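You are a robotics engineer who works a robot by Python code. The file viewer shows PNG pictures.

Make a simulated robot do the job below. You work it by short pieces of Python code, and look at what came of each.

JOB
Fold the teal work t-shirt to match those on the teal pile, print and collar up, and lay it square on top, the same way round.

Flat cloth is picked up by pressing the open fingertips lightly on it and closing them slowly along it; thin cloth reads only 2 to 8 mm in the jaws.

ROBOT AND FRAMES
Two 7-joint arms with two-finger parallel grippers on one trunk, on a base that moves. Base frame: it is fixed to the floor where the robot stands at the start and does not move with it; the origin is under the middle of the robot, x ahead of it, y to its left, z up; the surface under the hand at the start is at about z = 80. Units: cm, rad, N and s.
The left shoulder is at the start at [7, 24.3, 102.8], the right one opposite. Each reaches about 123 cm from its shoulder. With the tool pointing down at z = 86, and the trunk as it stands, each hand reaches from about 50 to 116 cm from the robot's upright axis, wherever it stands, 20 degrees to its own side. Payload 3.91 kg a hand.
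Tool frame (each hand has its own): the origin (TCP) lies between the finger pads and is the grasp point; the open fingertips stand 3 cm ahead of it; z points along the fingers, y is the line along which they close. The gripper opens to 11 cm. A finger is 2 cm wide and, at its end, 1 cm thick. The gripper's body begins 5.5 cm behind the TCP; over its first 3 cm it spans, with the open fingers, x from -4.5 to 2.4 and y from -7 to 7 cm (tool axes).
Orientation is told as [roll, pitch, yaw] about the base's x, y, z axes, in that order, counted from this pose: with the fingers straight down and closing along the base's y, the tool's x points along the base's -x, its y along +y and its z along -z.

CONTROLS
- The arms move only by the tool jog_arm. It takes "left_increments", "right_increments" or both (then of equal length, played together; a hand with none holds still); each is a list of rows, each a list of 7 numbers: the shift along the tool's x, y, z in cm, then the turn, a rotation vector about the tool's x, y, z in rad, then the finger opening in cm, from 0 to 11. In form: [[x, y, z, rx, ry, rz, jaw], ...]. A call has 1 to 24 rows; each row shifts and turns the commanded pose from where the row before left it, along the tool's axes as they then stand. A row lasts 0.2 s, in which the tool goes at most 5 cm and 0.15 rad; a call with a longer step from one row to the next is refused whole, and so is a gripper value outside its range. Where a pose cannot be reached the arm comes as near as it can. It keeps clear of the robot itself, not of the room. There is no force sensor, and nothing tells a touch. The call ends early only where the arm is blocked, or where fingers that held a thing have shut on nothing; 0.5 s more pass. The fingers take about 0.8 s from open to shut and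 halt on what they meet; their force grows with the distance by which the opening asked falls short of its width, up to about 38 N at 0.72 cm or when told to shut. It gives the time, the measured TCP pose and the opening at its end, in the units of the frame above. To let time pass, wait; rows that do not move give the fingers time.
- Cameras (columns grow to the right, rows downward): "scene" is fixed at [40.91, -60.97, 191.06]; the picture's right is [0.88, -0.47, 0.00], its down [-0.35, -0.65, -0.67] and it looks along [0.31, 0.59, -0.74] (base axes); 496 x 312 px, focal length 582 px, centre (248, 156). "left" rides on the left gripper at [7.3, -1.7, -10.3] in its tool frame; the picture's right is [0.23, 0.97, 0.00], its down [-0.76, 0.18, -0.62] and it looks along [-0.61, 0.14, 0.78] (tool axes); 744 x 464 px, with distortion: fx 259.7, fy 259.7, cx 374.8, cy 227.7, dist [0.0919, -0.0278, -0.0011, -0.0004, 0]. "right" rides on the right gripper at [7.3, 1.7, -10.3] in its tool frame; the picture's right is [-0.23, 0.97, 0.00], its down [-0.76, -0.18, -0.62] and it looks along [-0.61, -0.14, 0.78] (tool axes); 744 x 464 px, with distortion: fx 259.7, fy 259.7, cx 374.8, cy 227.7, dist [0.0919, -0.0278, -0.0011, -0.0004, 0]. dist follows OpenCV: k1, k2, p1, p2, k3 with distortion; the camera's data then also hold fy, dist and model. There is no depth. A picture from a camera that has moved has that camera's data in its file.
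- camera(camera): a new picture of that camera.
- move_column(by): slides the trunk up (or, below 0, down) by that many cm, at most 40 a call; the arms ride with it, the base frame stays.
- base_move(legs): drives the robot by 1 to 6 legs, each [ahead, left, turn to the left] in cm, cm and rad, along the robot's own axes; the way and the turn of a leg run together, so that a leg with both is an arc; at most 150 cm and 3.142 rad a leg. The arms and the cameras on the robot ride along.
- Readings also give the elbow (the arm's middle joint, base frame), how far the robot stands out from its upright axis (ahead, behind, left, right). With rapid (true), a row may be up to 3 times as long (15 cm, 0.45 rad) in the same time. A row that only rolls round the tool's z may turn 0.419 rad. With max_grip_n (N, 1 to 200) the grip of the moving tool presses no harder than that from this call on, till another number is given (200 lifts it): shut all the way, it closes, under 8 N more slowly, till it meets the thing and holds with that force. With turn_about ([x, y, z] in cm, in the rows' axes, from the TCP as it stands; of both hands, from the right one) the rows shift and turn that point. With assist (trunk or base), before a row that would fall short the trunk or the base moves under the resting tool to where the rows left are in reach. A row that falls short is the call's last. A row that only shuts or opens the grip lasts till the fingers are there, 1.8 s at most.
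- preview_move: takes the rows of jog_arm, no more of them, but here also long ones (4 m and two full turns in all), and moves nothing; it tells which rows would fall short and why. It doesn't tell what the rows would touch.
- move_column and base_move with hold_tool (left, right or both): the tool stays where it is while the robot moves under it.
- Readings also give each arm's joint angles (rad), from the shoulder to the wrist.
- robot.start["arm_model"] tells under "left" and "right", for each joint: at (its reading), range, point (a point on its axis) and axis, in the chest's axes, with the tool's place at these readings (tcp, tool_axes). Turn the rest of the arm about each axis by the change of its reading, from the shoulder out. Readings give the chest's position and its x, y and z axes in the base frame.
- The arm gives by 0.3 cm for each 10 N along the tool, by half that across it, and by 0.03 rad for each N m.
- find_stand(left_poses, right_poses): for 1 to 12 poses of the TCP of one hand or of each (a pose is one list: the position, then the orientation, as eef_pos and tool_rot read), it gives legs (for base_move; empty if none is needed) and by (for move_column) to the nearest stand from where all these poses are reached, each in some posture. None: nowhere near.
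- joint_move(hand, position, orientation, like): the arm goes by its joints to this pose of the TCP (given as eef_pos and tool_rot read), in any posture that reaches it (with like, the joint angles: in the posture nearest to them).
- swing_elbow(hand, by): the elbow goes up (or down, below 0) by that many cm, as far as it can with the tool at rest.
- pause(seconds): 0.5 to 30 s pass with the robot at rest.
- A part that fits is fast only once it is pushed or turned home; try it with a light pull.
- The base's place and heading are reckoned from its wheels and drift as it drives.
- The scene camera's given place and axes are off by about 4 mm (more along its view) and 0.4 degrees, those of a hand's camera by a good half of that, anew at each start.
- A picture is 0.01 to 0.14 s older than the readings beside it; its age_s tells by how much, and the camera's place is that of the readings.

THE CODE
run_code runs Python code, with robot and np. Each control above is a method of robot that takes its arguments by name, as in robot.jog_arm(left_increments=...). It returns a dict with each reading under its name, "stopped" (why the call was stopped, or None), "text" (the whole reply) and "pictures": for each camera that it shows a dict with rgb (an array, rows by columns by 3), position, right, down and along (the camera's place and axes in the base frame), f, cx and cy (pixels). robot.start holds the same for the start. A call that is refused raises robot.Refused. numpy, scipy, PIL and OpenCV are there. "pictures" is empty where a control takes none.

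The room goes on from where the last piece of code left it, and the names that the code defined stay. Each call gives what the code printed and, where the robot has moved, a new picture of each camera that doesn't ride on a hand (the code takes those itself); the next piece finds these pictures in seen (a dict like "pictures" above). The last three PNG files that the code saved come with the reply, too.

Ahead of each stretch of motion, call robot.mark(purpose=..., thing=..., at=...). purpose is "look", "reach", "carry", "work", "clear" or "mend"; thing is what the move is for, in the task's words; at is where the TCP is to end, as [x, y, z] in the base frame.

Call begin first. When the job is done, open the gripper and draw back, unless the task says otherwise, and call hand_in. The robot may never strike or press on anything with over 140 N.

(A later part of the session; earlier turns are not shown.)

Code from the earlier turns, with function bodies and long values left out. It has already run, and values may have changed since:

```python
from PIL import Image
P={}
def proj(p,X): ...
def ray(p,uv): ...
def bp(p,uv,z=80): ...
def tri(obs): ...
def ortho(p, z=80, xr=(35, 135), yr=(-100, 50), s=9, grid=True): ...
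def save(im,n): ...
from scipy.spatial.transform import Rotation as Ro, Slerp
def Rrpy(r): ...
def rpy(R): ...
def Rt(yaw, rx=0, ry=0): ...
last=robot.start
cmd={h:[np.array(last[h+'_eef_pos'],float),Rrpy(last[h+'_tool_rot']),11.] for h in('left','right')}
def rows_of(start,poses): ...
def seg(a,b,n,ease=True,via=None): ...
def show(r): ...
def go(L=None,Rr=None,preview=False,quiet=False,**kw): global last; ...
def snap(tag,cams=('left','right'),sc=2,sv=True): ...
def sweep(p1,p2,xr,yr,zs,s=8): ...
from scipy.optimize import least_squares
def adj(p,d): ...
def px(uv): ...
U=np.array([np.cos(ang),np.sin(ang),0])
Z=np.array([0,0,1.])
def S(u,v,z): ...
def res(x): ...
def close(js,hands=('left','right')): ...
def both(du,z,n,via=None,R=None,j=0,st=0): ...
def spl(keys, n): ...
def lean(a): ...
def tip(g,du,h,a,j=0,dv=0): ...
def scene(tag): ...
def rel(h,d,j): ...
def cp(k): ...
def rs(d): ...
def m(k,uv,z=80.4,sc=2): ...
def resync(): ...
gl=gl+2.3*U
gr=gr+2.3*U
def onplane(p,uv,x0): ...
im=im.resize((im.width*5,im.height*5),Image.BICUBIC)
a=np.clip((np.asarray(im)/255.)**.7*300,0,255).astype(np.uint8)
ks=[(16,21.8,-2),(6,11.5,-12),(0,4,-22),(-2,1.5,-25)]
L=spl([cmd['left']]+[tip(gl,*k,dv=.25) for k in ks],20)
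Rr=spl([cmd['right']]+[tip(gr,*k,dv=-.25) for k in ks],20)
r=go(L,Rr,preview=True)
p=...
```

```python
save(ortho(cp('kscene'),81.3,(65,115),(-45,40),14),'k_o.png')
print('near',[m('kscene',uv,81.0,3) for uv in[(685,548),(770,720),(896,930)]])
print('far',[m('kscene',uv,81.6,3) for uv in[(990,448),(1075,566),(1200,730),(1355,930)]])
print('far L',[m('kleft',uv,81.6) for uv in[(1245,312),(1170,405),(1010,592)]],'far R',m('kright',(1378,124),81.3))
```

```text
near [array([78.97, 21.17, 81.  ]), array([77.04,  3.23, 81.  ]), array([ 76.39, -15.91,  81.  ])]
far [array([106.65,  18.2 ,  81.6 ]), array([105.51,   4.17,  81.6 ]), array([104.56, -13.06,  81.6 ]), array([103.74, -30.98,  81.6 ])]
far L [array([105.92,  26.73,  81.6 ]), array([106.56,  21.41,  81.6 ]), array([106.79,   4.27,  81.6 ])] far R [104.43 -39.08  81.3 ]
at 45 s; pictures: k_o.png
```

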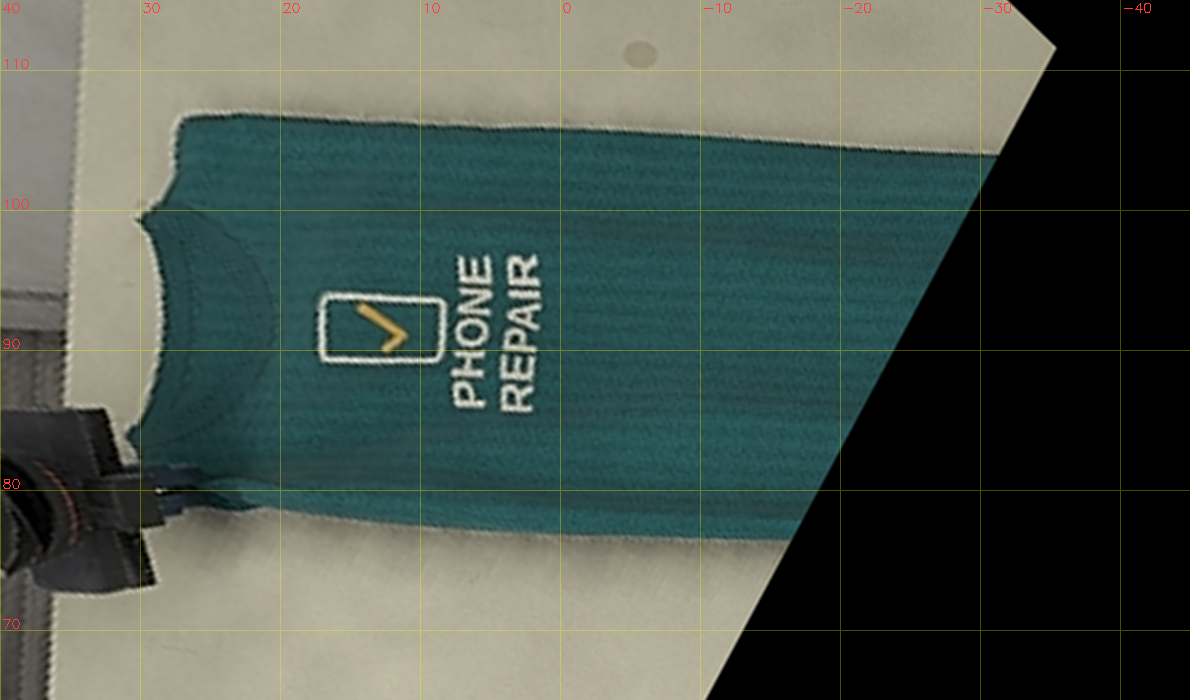

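```python
AM=robot.start['arm_model']
def fk(h,q):
    a=AM[h];T=np.eye(4);pts=[]
    for i in range(7):
        pts.append((T@np.r_[a['point'][i],1])[:3])
        R=Ro.from_rotvec(np.array(a['axis'][i])/np.linalg.norm(a['axis'][i])*(q[i]-a['at'][i])).as_matrix()
        M=np.eye(4);M[:3,:3]=R;M[:3,3]=np.array(a['point'][i])-R@np.array(a['point'][i]);T=T@M
    return (T@np.r_[a['tcp'],1])[:3],T[:3,:3]@np.array(a['tool_axes']).T,np.array(pts)
def chest(x,y,th,z=102.7):
    R=Ro.from_euler('z',th).as_matrix()@Ro.from_euler('y',-0.0103).as_matrix();return np.array([x,y,z])+R@np.array([.87,0,0]),R
def ik(h,pos,R,st,q0,w=.02):
    c,Rc=chest(*st);rg=np.array(AM[h]['range'])
    def f(q):
        p,S_,_=fk(h,q);return np.r_[c+Rc@p-pos,30*Ro.from_matrix(Rc@S_@R.T).as_rotvec(),w*10*(q-q0)]
    s=least_squares(f,np.clip(q0,rg[:,0]+.06,rg[:,1]-.06),bounds=(rg[:,0]+.05,rg[:,1]-.05))
    return s.x,np.linalg.norm(s.fun[:6]),c+Rc@fk(h,s.x)[2][3]
RH=Rt(-182.6);RP=Rt(-184.3)
way={'left':[((101,-7.3,84),RH),((100,-3,122),RH),((94,-22,123),RH),((89.5,-42,121),RP),((88.3,-60,104),RP),((87,-79,87.5),RP)],
     'right':[((81.5,-6.4,84),RH),((80.5,-2,122),RH),((74.5,-21,123),RH),((70,-40.5,121),RP),((68.8,-58.5,104),RP),((67.5,-77.5,87.5),RP)]}
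print(robot.find_stand(left_poses=[list(p)+list(rpy(R)) for p,R in way['left']],right_poses=[list(p)+list(rpy(R)) for p,R in way['right']])['text'])
for st in[(13,-4,np.radians(-40),102.7),(14,-5,np.radians(-42),110),(14,-5,np.radians(-46),115)]:
    print(st)
    for h in way:
        q=np.array(last[h+'_joint angles']);q[6]+=-1.57 if h=='left' else 1.57
        for p,R in way[h]:
            q,e,el=ik(h,np.array(p,float),R,st,q);print(' ',h,p,np.round(q,2),round(e,2),np.round(el))
```

```text
legs: [[30.0, -22.5, 0.0], [0.0, 0.0, -0.524]]
by: 10.0
(13, -4, np.float64(-0.6981317007977318), 102.7)
  left (101, -7.3, 84) [ 1.8   1.3  -1.87  1.83  1.62 -1.5  -1.97] 0.0 [ 80.  38. 106.]
  left (100, -3, 122) [ 2.46  1.17 -2.01  1.61  1.93 -1.96 -2.06] 0.0 [ 77.  37. 121.]
  left (94, -22, 123) [ 2.35  0.9  -1.97  1.58  2.05 -1.82 -1.85] 0.0 [ 80.  24. 128.]
  left (89.5, -42, 121) [ 2.22  0.58 -1.93  1.38  2.1  -1.71 -1.78] 0.0 [ 80.   6. 131.]
  left (88.3, -60, 104) [ 1.98  0.31 -1.96  1.16  2.04 -1.52 -1.76] 0.0 [ 79. -11. 124.]
  left (87, -79, 87.5) [ 1.65 -0.2  -1.99  0.31  2.02 -1.54 -2.04] 0.01 [ 65. -34. 107.]
  right (81.5, -6.4, 84) [ 1.68 -0.25 -1.69  1.49 -1.43  1.43  1.07] 0.0 [ 53. -47. 109.]
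  right (80.5, -2, 122) [ 2.06 -0.33 -1.32  1.19 -1.14  1.8   0.98] 0.0 [ 49. -39. 128.]
  right (74.5, -21, 123) [ 1.99  0.01 -1.32  1.47 -1.14  1.84  0.93] 0.0 [ 42. -56. 127.]
  right (70, -40.5, 121) [ 1.92  0.3  -1.34  1.59 -1.19  1.89  0.77] 0.0 [ 32. -68. 123.]
  right (68.8, -58.5, 104) [ 1.74  0.54 -1.45  1.65 -1.39  1.77  0.52] 0.0 [ 23. -76. 112.]
  right (67.5, -77.5, 87.5) [ 1.58  0.66 -1.55  1.47 -1.55  1.61  0.18] 0.0 [ 18. -79. 104.]
(14, -5, np.float64(-0.7330382858376184), 110)
  left (101, -7.3, 84) [ 1.73  1.37 -1.92  1.87  1.56 -1.4  -1.96] 0.0 [ 81.  38. 112.]
  left (100, -3, 122) [ 2.33  1.32 -1.9   1.75  1.84 -1.96 -2.  ] 0.0 [ 79.  38. 121.]
  left (94, -22, 123) [ 2.24  1.03 -1.88  1.72  1.96 -1.81 -1.77] 0.0 [ 83.  25. 129.]
  left (89.5, -42, 121) [ 2.12  0.7  -1.85  1.54  1.99 -1.68 -1.68] 0.0 [ 85.   7. 133.]
  left (88.3, -60, 104) [ 1.88  0.41 -1.89  1.29  1.91 -1.49 -1.67] 0.0 [ 84. -10. 126.]
  left (87, -79, 87.5) [ 1.61 -0.04 -1.91  0.59  1.89 -1.43 -1.89] 0.0 [ 72. -32. 112.]
  right (81.5, -6.4, 84) [ 1.59 -0.3  -1.74  1.48 -1.51  1.39  1.09] 0.0 [ 53. -47. 112.]
  right (80.5, -2, 122) [ 1.97 -0.35 -1.35  1.3  -1.2   1.74  1.04] 0.0 [ 51. -41. 131.]
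  right (74.5, -21, 123) [ 1.92 -0.01 -1.34  1.58 -1.2   1.78  0.98] 0.0 [ 43. -58. 130.]
  right (70, -40.5, 121) [ 1.85  0.29 -1.36  1.69 -1.24  1.82  0.81] 0.0 [ 32. -70. 126.]
  right (68.8, -58.5, 104) [ 1.67  0.52 -1.49  1.71 -1.45  1.7   0.54] 0.0 [ 23. -78. 116.]
  right (67.5, -77.5, 87.5) [ 1.51  0.63 -1.58  1.48 -1.6   1.53  0.19] 0.0 [ 18. -80. 108.]
(14, -5, np.float64(-0.8028514559173916), 115)
  left (101, -7.3, 84) [ 1.69  1.46 -1.96  1.88  1.51 -1.33 -1.96] 0.0 [ 81.  37. 115.]
  left (100, -3, 122) [ 2.38  1.45 -1.97  1.83  1.78 -1.96 -1.99] 0.01 [ 80.  38. 121.]
  left (94, -22, 123) [ 2.27  1.15 -1.96  1.81  1.91 -1.77 -1.74] 0.0 [ 85.  26. 131.]
  left (89.5, -42, 121) [ 2.12  0.81 -1.92  1.64  1.96 -1.63 -1.64] 0.0 [ 86.   8. 136.]
  left (88.3, -60, 104) [ 1.87  0.51 -1.95  1.37  1.89 -1.42 -1.63] 0.0 [ 86. -10. 129.]
  left (87, -79, 87.5) [ 1.59  0.08 -1.95  0.7   1.88 -1.36 -1.83] 0.0 [ 74. -31. 116.]
  right (81.5, -6.4, 84) [ 1.28 -0.35 -1.58  1.43 -1.84  1.61  1.02] 0.09 [ 50. -46. 102.]
  right (80.5, -2, 122) [ 2.15 -0.35 -1.57  1.37 -0.97  1.45  0.94] 1.83 [ 46. -41. 143.]
  right (74.5, -21, 123) [ 2.12 -0.05 -1.62  1.59 -1.    1.49  0.85] 0.0 [ 38. -55. 144.]
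  right (70, -40.5, 121) [ 2.07  0.23 -1.7   1.7  -1.07  1.51  0.69] 0.0 [ 27. -67. 141.]
  right (68.8, -58.5, 104) [ 1.89  0.41 -1.87  1.68 -1.28  1.39  0.47] 0.0 [ 22. -74. 131.]
  right (67.5, -77.5, 87.5) [ 1.69  0.48 -1.97  1.42 -1.39  1.27  0.15] 0.0 [ 20. -77. 121.]
at 45 s; pictures: scene
```

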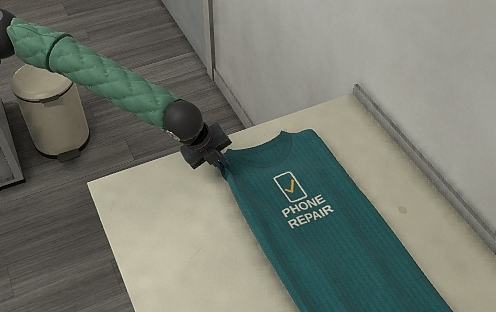

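```python
robot.mark(purpose='clear',thing='teal t-shirt, near fold',at=list(cmd['left'][0]+17*Z-1.5*U))
A={h:[rel(h,0*Z,1.5),rel(h,0*Z,3),rel(h,.3*Z-.1*U,4),rel(h,1*Z-.4*U,4.5),rel(h,2.2*Z-.9*U,5),rel(h,3.5*Z-1.3*U,5)] for h in cmd}
go(A['left'],A['right'],quiet=True)
last=robot.move_column(by=14);show(last);resync()
D=snap('l');p=scene('l')
```

```text
left err [ 0.13  0.   -0.09] rot [-0.002 -0.006  0.002] jaw 5.05
right err [ 0.2   0.02 -0.13] rot [0.    0.003 0.002] jaw 5.05
  stopped None
  time 55.1
  left_eef_pos [77.92, 25.88, 101.54]
  left_tool_rot [0.442, -0.002, -1.614]
  left_gripper_width 5.05
  left_joint angles [1.841, 0.967, -1.852, 2.016, 1.29, -1.216, -0.497]
  left_elbow [39.7, 66.7, 124.7]
  right_eef_pos [75.26, -36.12, 101.51]
  right_tool_rot [0.433, 0.0, -1.614]
  right_gripper_width 5.05
  right_joint angles [1.911, 1.134, -1.925, 2.051, -1.84, 1.215, -0.555]
  right_elbow [31.9, -71.8, 124.2]
  trunk travel left (down, up) [-61.3, 32.7]
  robot x, y, heading [0.19, 0.03, 0.002]
  stands out [82.0, 27.0, 76.0, 81.0]
  chest position [1.03, -0.07, 116.67]
at 55 s; pictures: scene, l_left.png, l_right.png, l_scene.png
```

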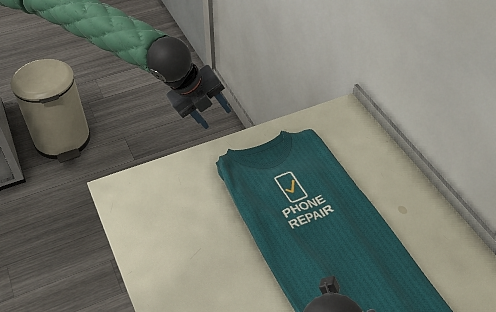

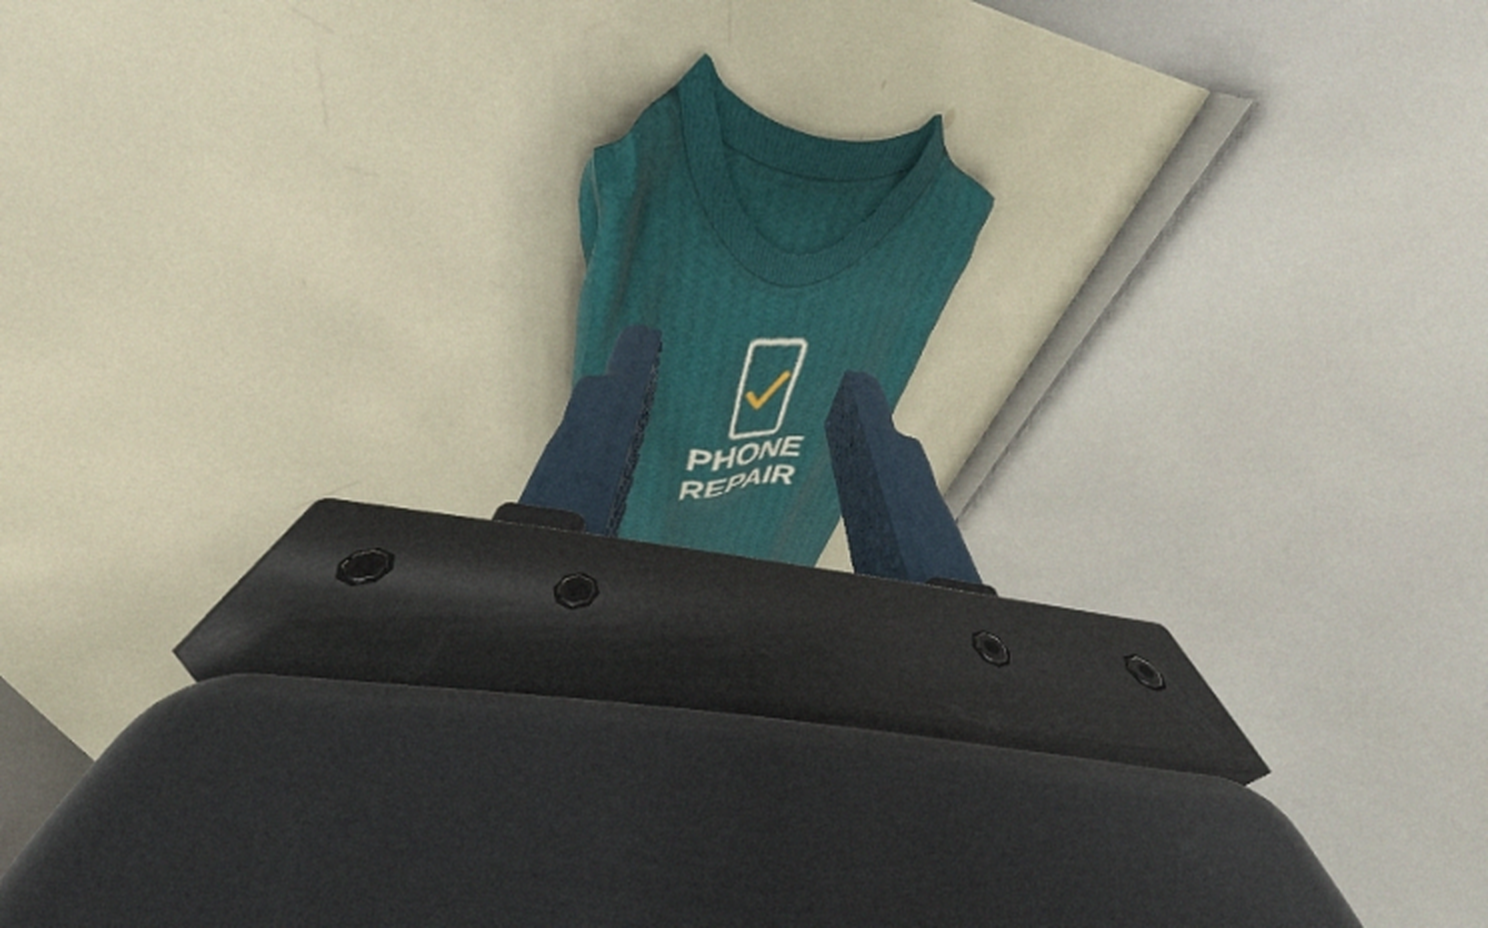

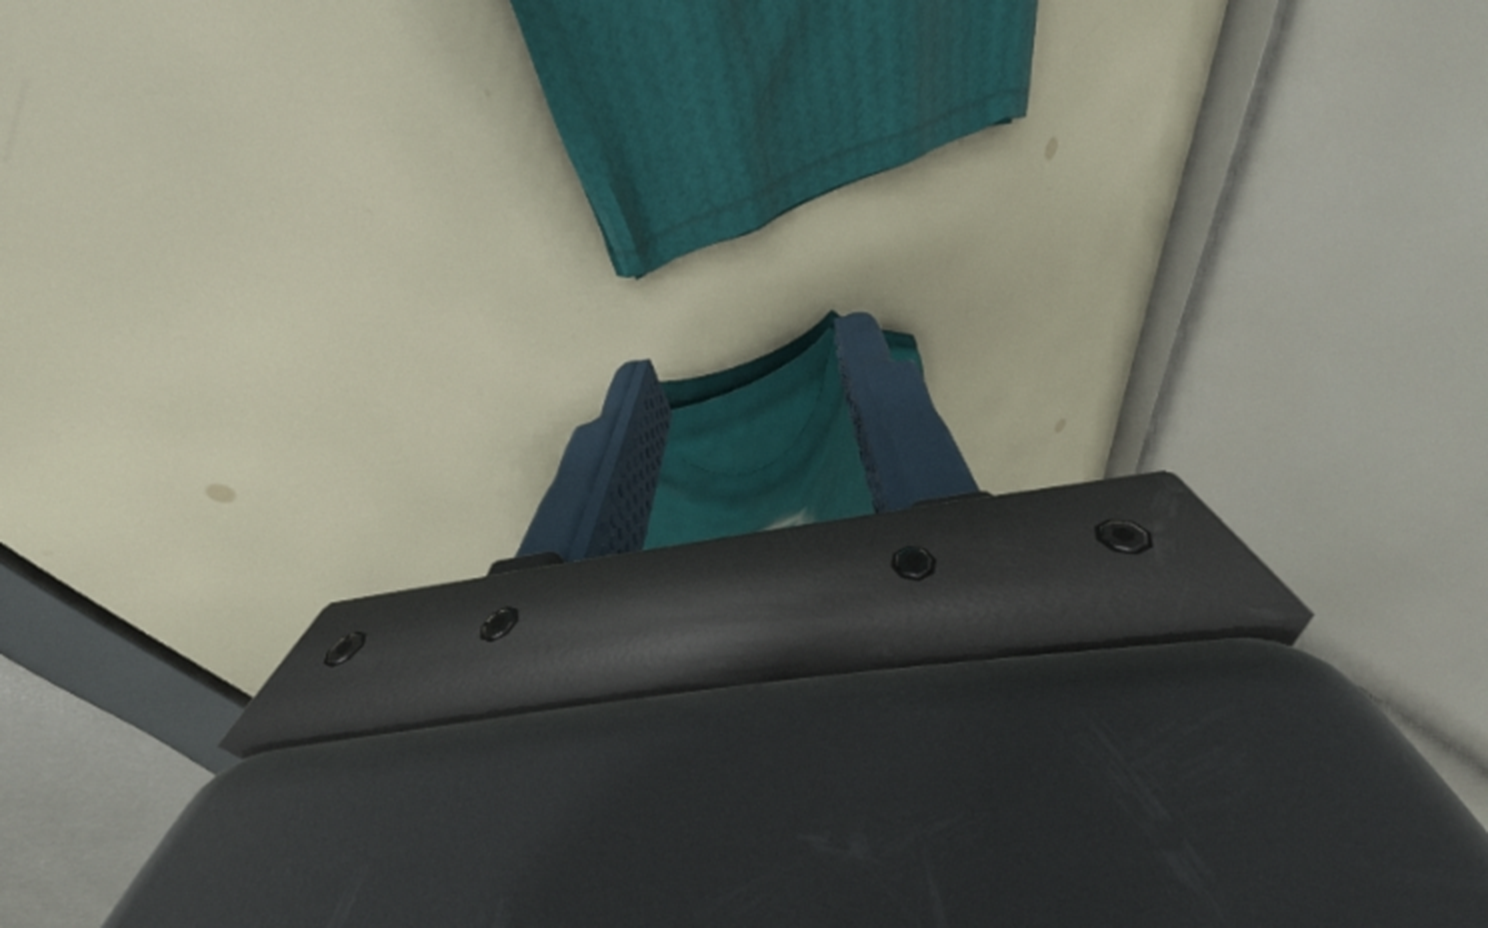

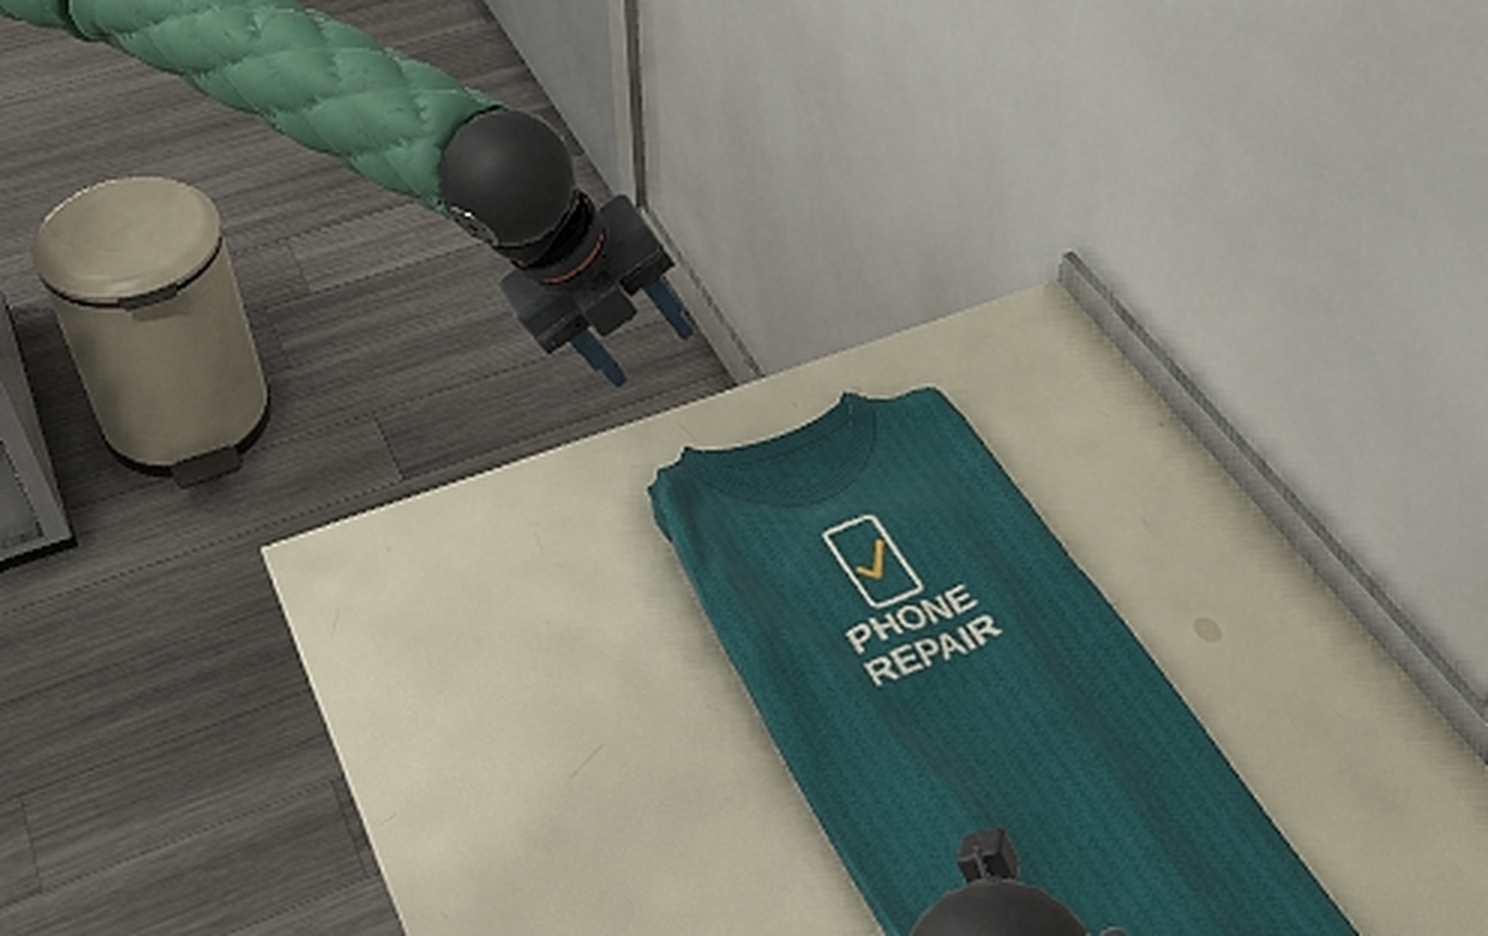

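```python
def t3(*obs):
    X,e=tri([(cp(k),((uv[0]+.5)/(3 if 'scene' in k else 2)-.5,(uv[1]+.5)/(3 if 'scene' in k else 2)-.5)) for k,uv in obs]);return np.round(X,2),np.round(max(e),2)
print('colN',t3(('lleft',(706,53)),('lscene',(688,447))),'colF',t3(('lleft',(941,114)),('lscene',(847,392))))
print('shN',t3(('lleft',(594,149)),('lscene',(649,488))),'shF',t3(('lleft',(994,199)),('lscene',(936,389))))
print('rect',t3(('lleft',(753,341)),('lscene',(824,530))),t3(('lleft',(806,340)),('lscene',(874,515))),'R',t3(('lleft',(680,499)),('lscene',(877,686))))
print('hem',m('lright',(617,274),81.5),m('lright',(1027,116),81.3),t3(('lright',(1027,116)),('kright',(1378,124))))
print('PILE top colN',t3(('gright',(722,398)),('jright',(442,391)),('aright',(675,184))),'colF',t3(('gright',(969,351)),('jright',(625,358)),('eright',(928,288)),('right',(553,329))))
print('low colN',t3(('gright',(743,366)),('jright',(463,366)),('aright',(689,163))),'colF',t3(('gright',(985,328)),('jright',(641,342)),('eright',(936,270)),('aright',(866,138))))
print('top shN',t3(('jright',(389,449)),('aright',(613,245)),('eright',(661,392))),'shF',t3(('gright',(1093,398)),('eright',(1020,325)),('aright',(939,194))))
print('fold corners',m('aright',(694,500),82.5),m('aright',(914,481),82.5),m('right',(118,470),82.5))
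save(ortho(cp('lleft'),81.5,(65,115),(-20,40),14),'l_o1.png')
save(ortho(cp('lscene'),81.5,(65,115),(-45,40),14),'l_o2.png')
save(ortho(cp('aright'),82.8,(55,105),(-92,-36),14),'l_o3.png')
```

```text
colN (array([84.39, 31.37, 80.6 ]), np.float64(0.04)) colF (array([99.91, 30.67, 80.53]), np.float64(0.02))
shN (array([78.73, 27.31, 82.36]), np.float64(0.05)) shF (array([106.55,  26.55,  81.42]), np.float64(0.05))
rect (array([89.46, 16.82, 81.84]), np.float64(0.07)) (array([94.06, 16.48, 81.54]), np.float64(0.04)) R (array([85.65,  1.84, 81.45]), np.float64(0.12))
hem [ 75.78 -37.38  81.5 ] [104.05 -38.91  81.3 ] (array([103.75, -38.83,  81.59]), np.float64(0.02))
PILE top colN (array([ 72.93, -44.99,  82.05]), np.float64(0.14)) colF (array([ 87.74, -46.07,  81.83]), np.float64(0.21))
low colN (array([ 74.39, -44.14,  80.19]), np.float64(0.05)) colF (array([ 88.91, -45.69,  80.27]), np.float64(0.09))
top shN (array([ 66.54, -48.14,  83.37]), np.float64(0.11)) shF (array([ 94.03, -50.52,  82.73]), np.float64(0.13))
fold corners [ 64.29 -79.37  82.5 ] [ 91.36 -82.25  82.5 ] [ 91.46 -82.38  82.5 ]
at 55 s; pictures: l_o1.png, l_o2.png, l_o3.png
```

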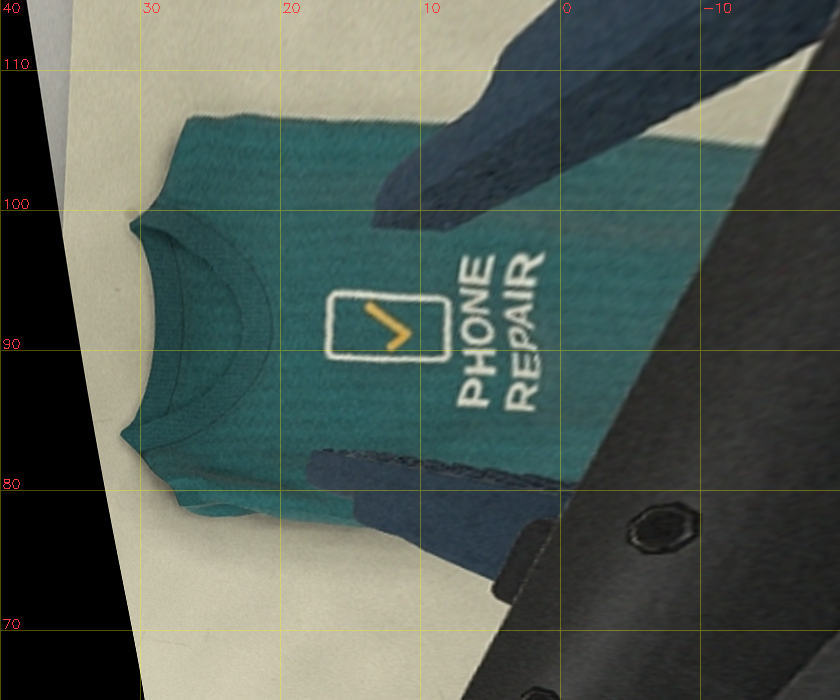

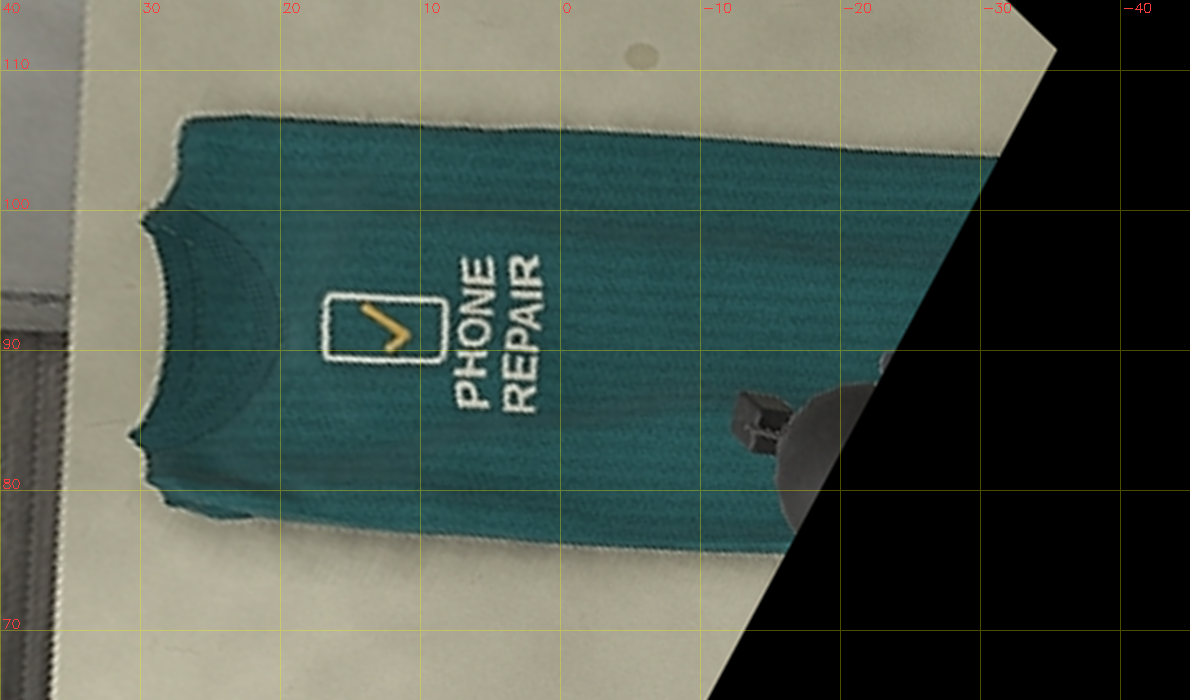

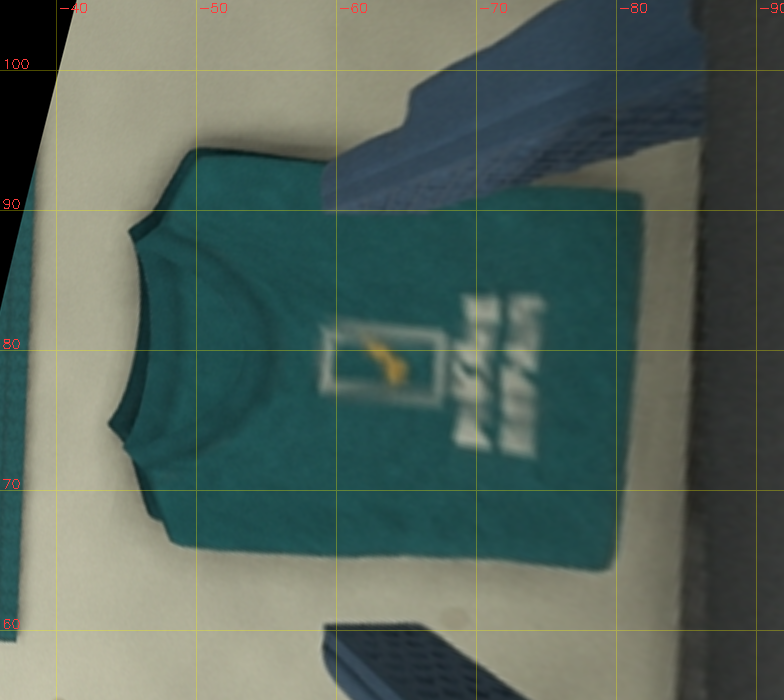

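```python
for h in cmd: cmd[h][1]=Rrpy(last[h+'_tool_rot'])
ang=np.radians(-2.4);U=np.array([np.cos(ang),np.sin(ang),0]);V=np.array([-np.sin(ang),np.cos(ang),0])
M0=np.array([90.75,-5.7,0]);HW=10.2
gl=M0+HW*U;gr=M0-HW*U;RH=Rt(-182.4)
L=seg(cmd['left'],[gl+88.5*Z,RH,6],16,via=gl+np.array([-3,6,100]))
Rr=seg(cmd['right'],[gr+88.5*Z,RH,6],16,via=gr+np.array([-1,-6,100]))
r=go(L,Rr,preview=True)
if 'every row' in r['text']:
    robot.mark(purpose='reach',thing='teal t-shirt, cross fold line at both sides',at=list(gl+83.4*Z))
    go(L,Rr)
    D=snap('m');p=scene('m')
```

```text
every row is in reach
  stopped None
  time 58.8
  left_eef_pos [100.84, -6.21, 88.56]
  left_tool_rot [0.0, -0.005, 3.101]
  left_gripper_width 5.94
  left_joint angles [1.576, 0.086, -1.785, 0.855, 1.712, -1.407, -2.424]
  left_elbow [61.2, 25.3, 116.2]
  right_eef_pos [80.61, -5.33, 88.58]
  right_tool_rot [0.0, 0.004, 3.1]
  right_gripper_width 5.94
  right_joint angles [1.646, 0.52, -1.824, 1.677, -1.543, 1.344, 1.19]
  right_elbow [55.7, -48.0, 119.5]
  left joints allow a turn about the tool's z of [0.524, -5.411]
  right joints allow a turn about the tool's z of [1.745, -4.014]
  trunk travel left (down, up) [-61.3, 32.7]
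  robot x, y, heading [0.19, 0.03, 0.002]
  stands out [111.0, 27.0, 34.0, 57.0]
  chest position [1.48, -0.21, 116.65]
left err [-0.1  -0.08  0.06] rot [0.    0.005 0.001] jaw 5.94
right err [ 0.05 -0.06  0.08] rot [-0.    -0.004  0.   ] jaw 5.94
at 59 s; pictures: scene, m_left.png, m_right.png, m_scene.png
```

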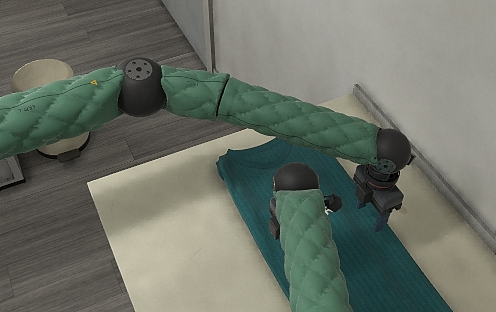

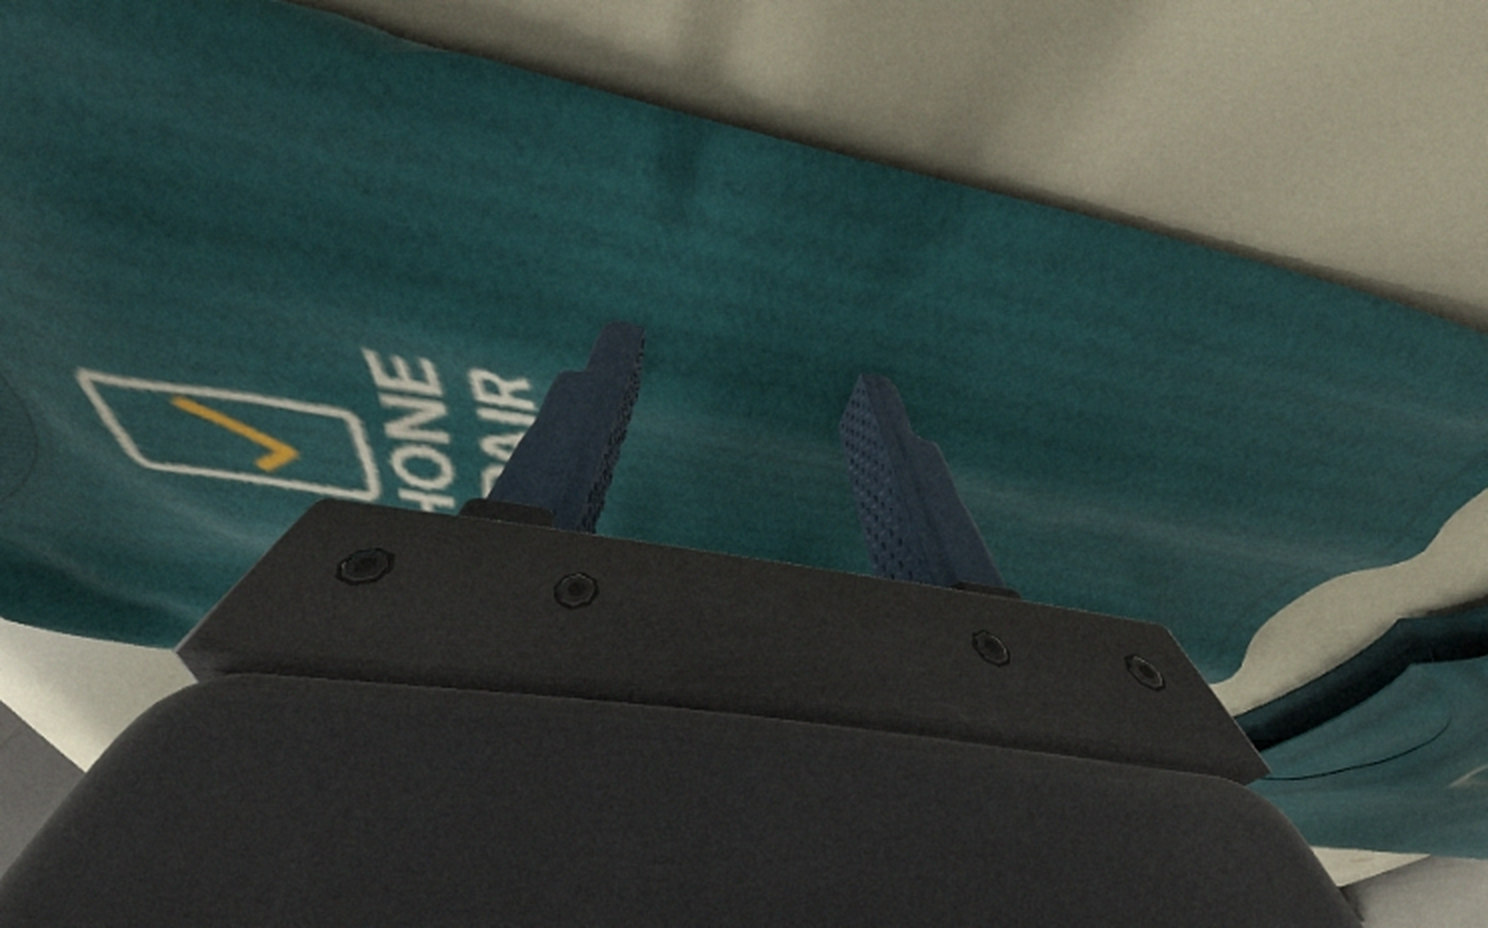

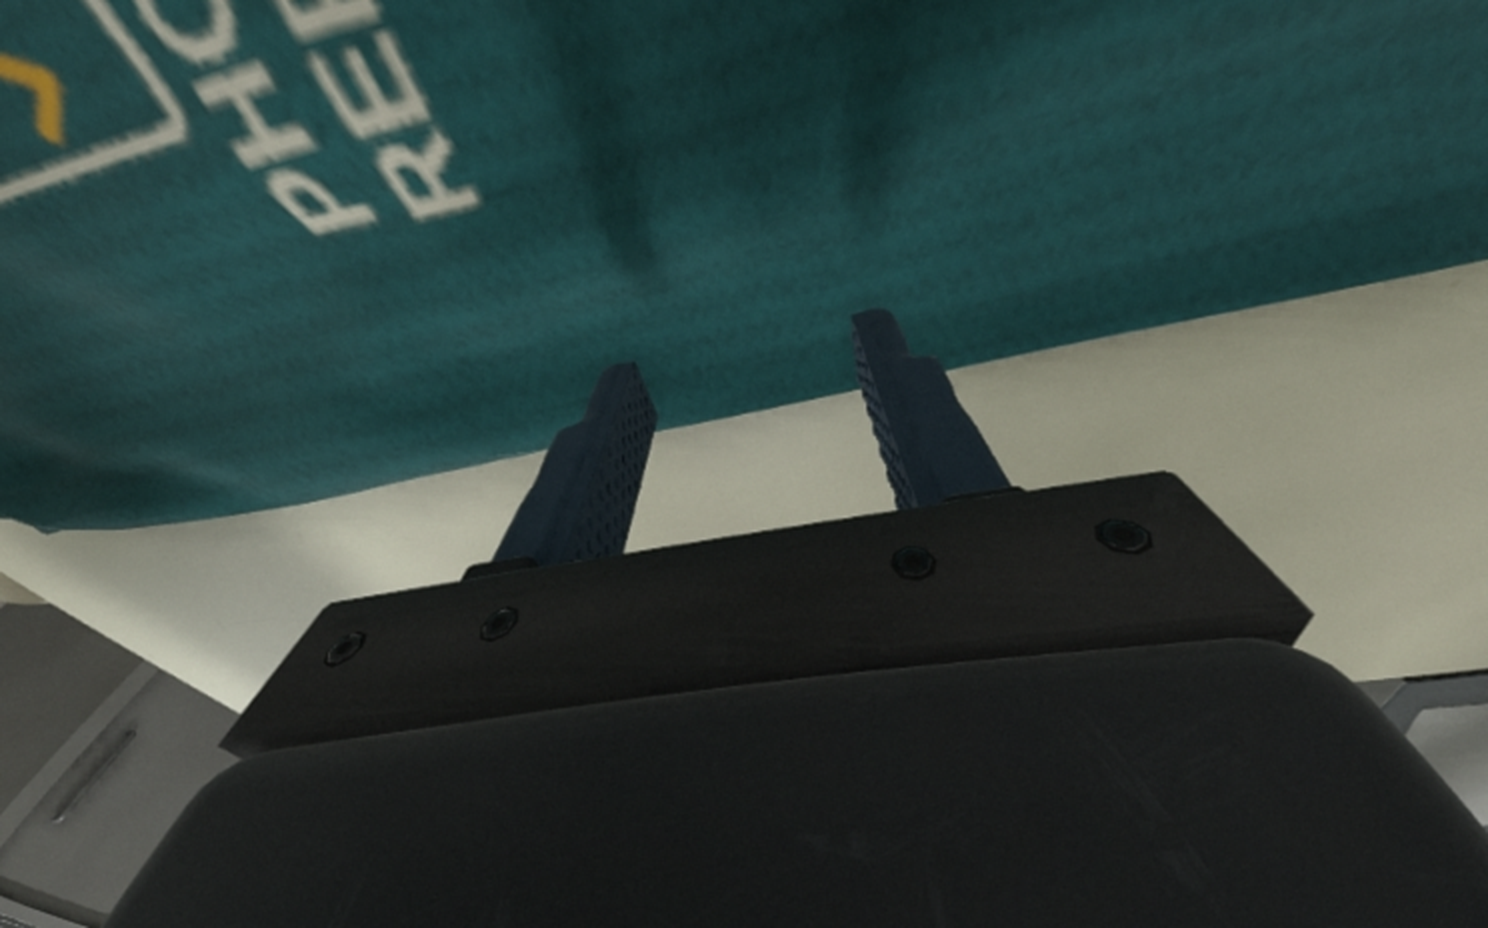

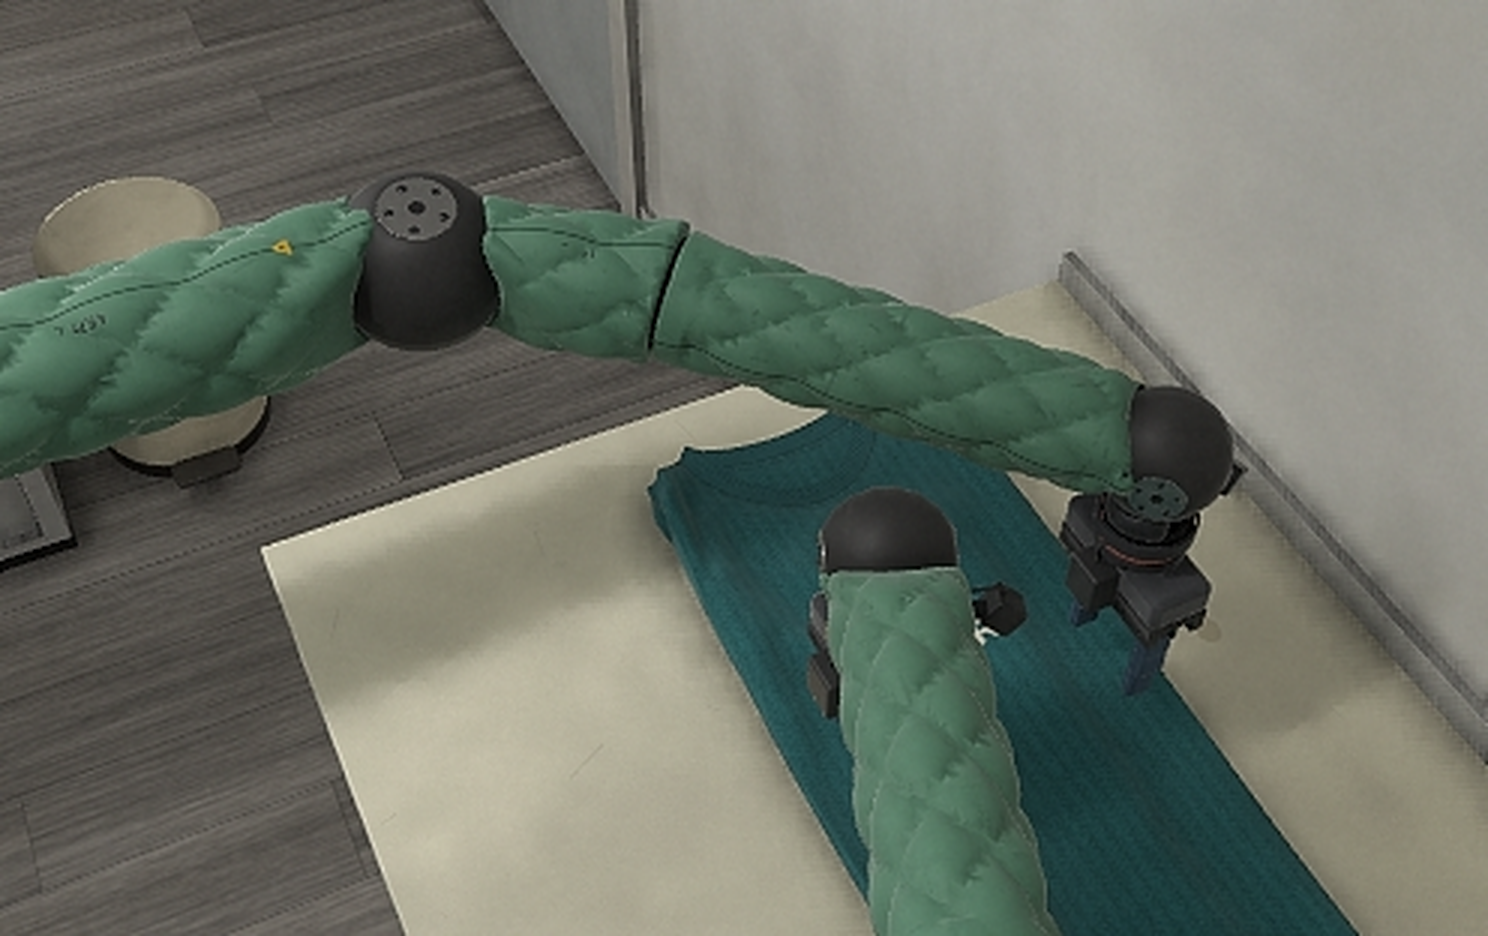

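```python
print('far edge',[m('mleft',(820,150),z) for z in(80.6,81.2)],'near edge',[m('mright',(750,410),z) for z in(81,82)])
L=seg(cmd['left'],[gl+83.25*Z,RH,6],7)
Rr=seg(cmd['right'],[gr+83.25*Z,RH,6],7)
go(L,Rr,quiet=True)
D=snap('n')
```

```text
far edge [array([105.73,  -7.55,  80.6 ]), array([105.82,  -7.47,  81.2 ])] near edge [array([76.27, -4.02, 81.  ]), array([76.9, -4.2, 82. ])]
left err [-0.1  -0.07  0.25] rot [0.    0.003 0.003] jaw 5.94
right err [ 0.05 -0.07  0.24] rot [-0.    -0.005  0.001] jaw 5.94
at 61 s; pictures: scene, n_left.png, n_right.png
```

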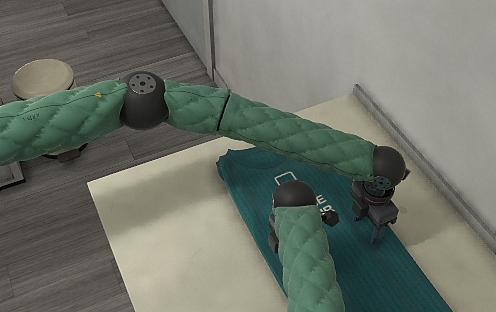

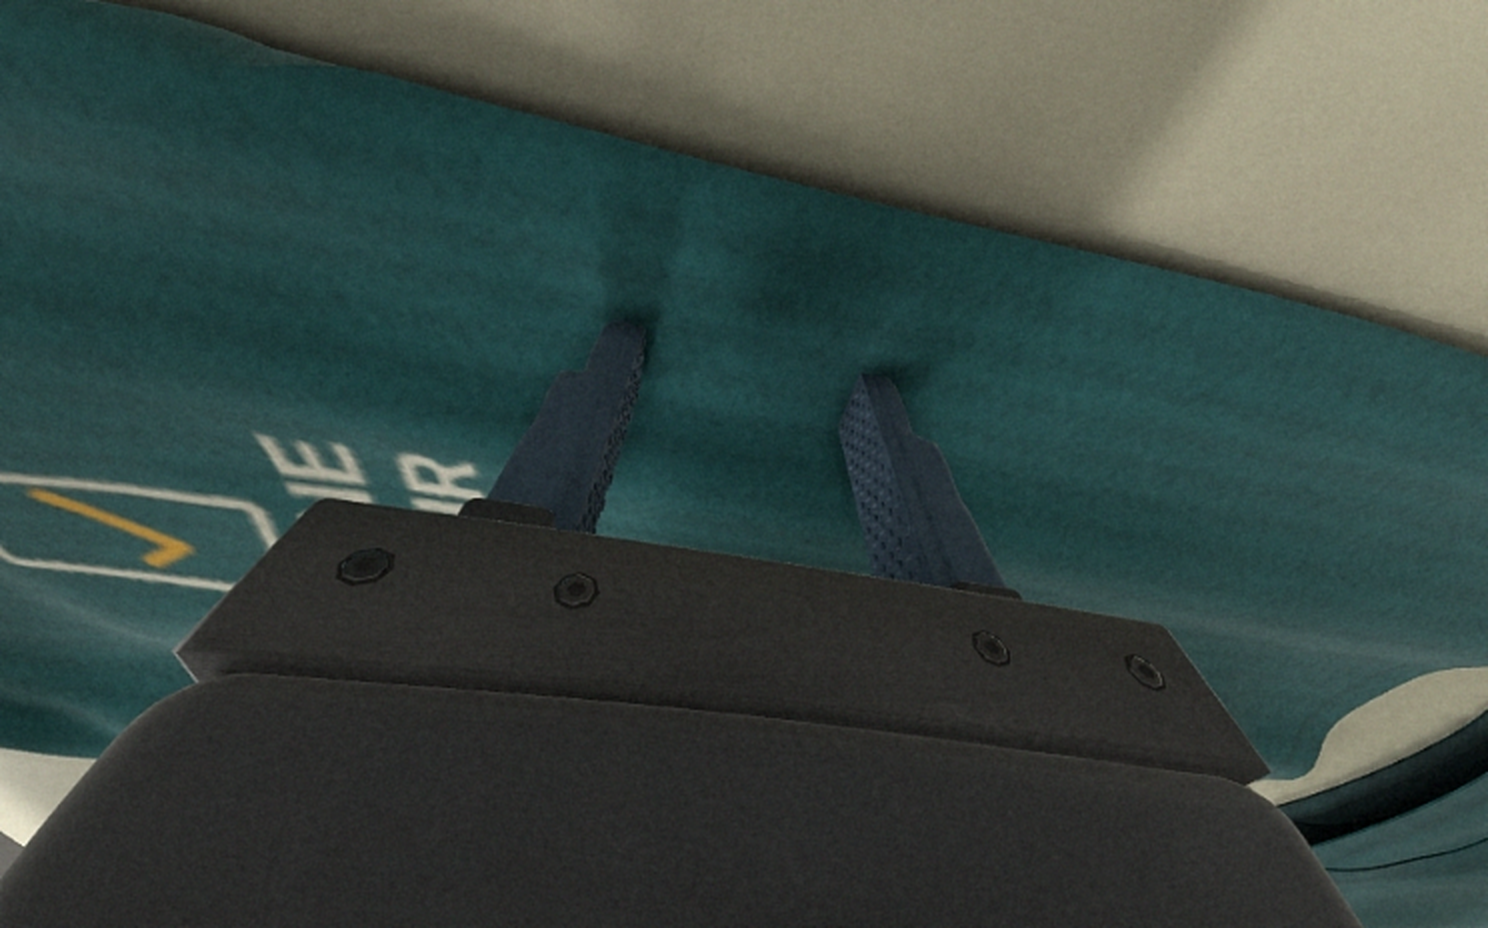

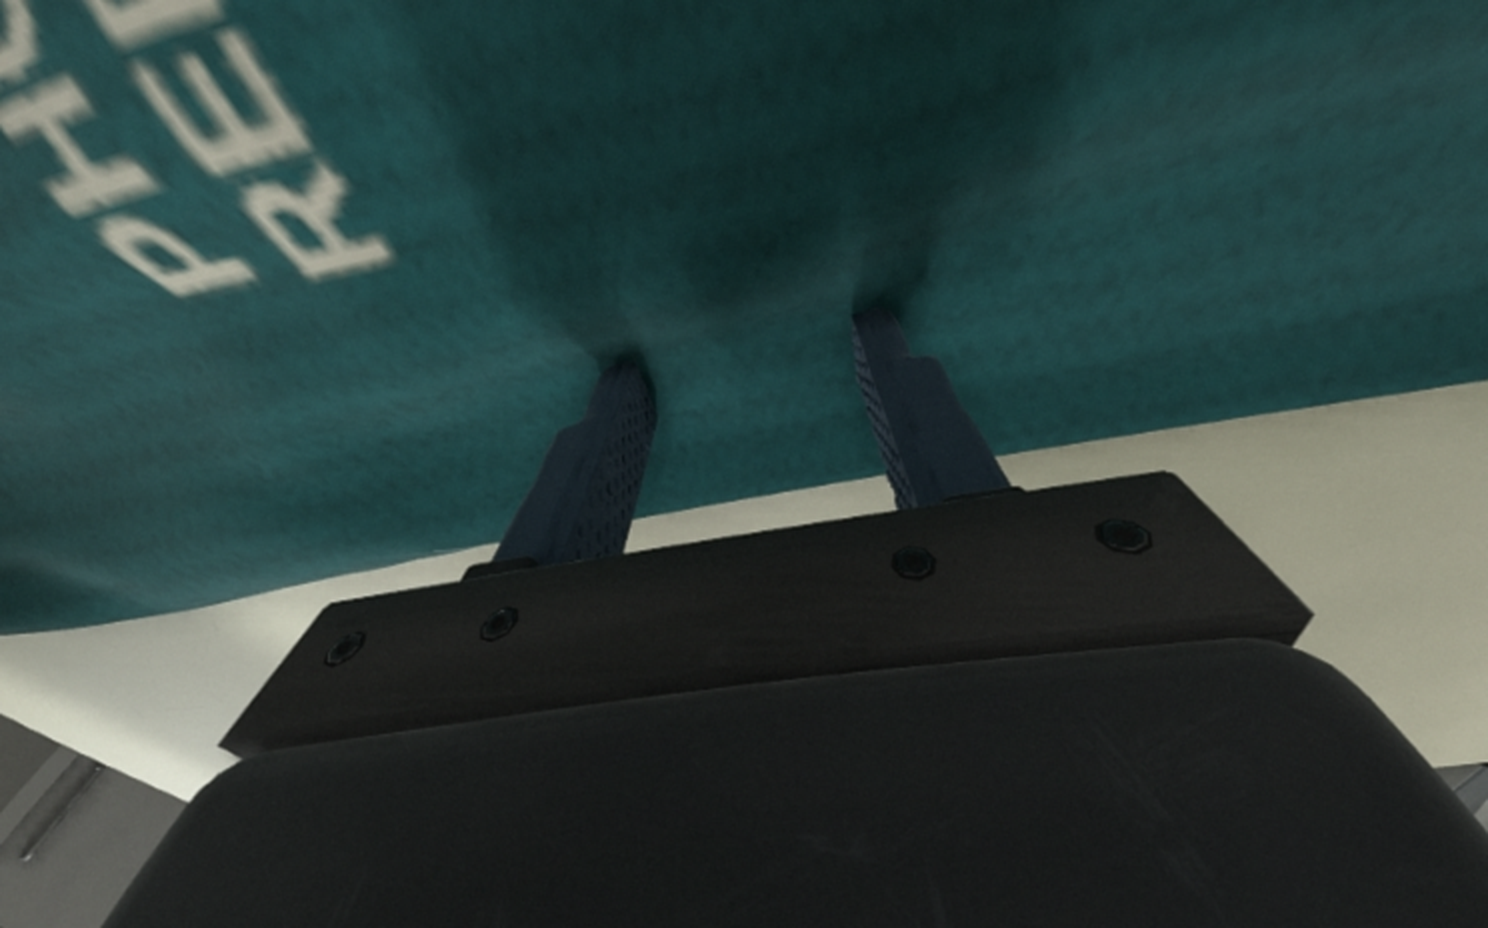

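```python
close([5.5,5,4.5,4,3.5,3,2.5,2,1.5,0.8,0,0])
D=snap('o');p=scene('o')
```

```text
left err [-0.11 -0.13  0.25] rot [ 0.002  0.002 -0.002] jaw 0.87
right err [ 0.1  -0.04  0.3 ] rot [-0.    -0.005 -0.007] jaw 0.84
at 70 s; pictures: scene, o_left.png, o_right.png, o_scene.png
```

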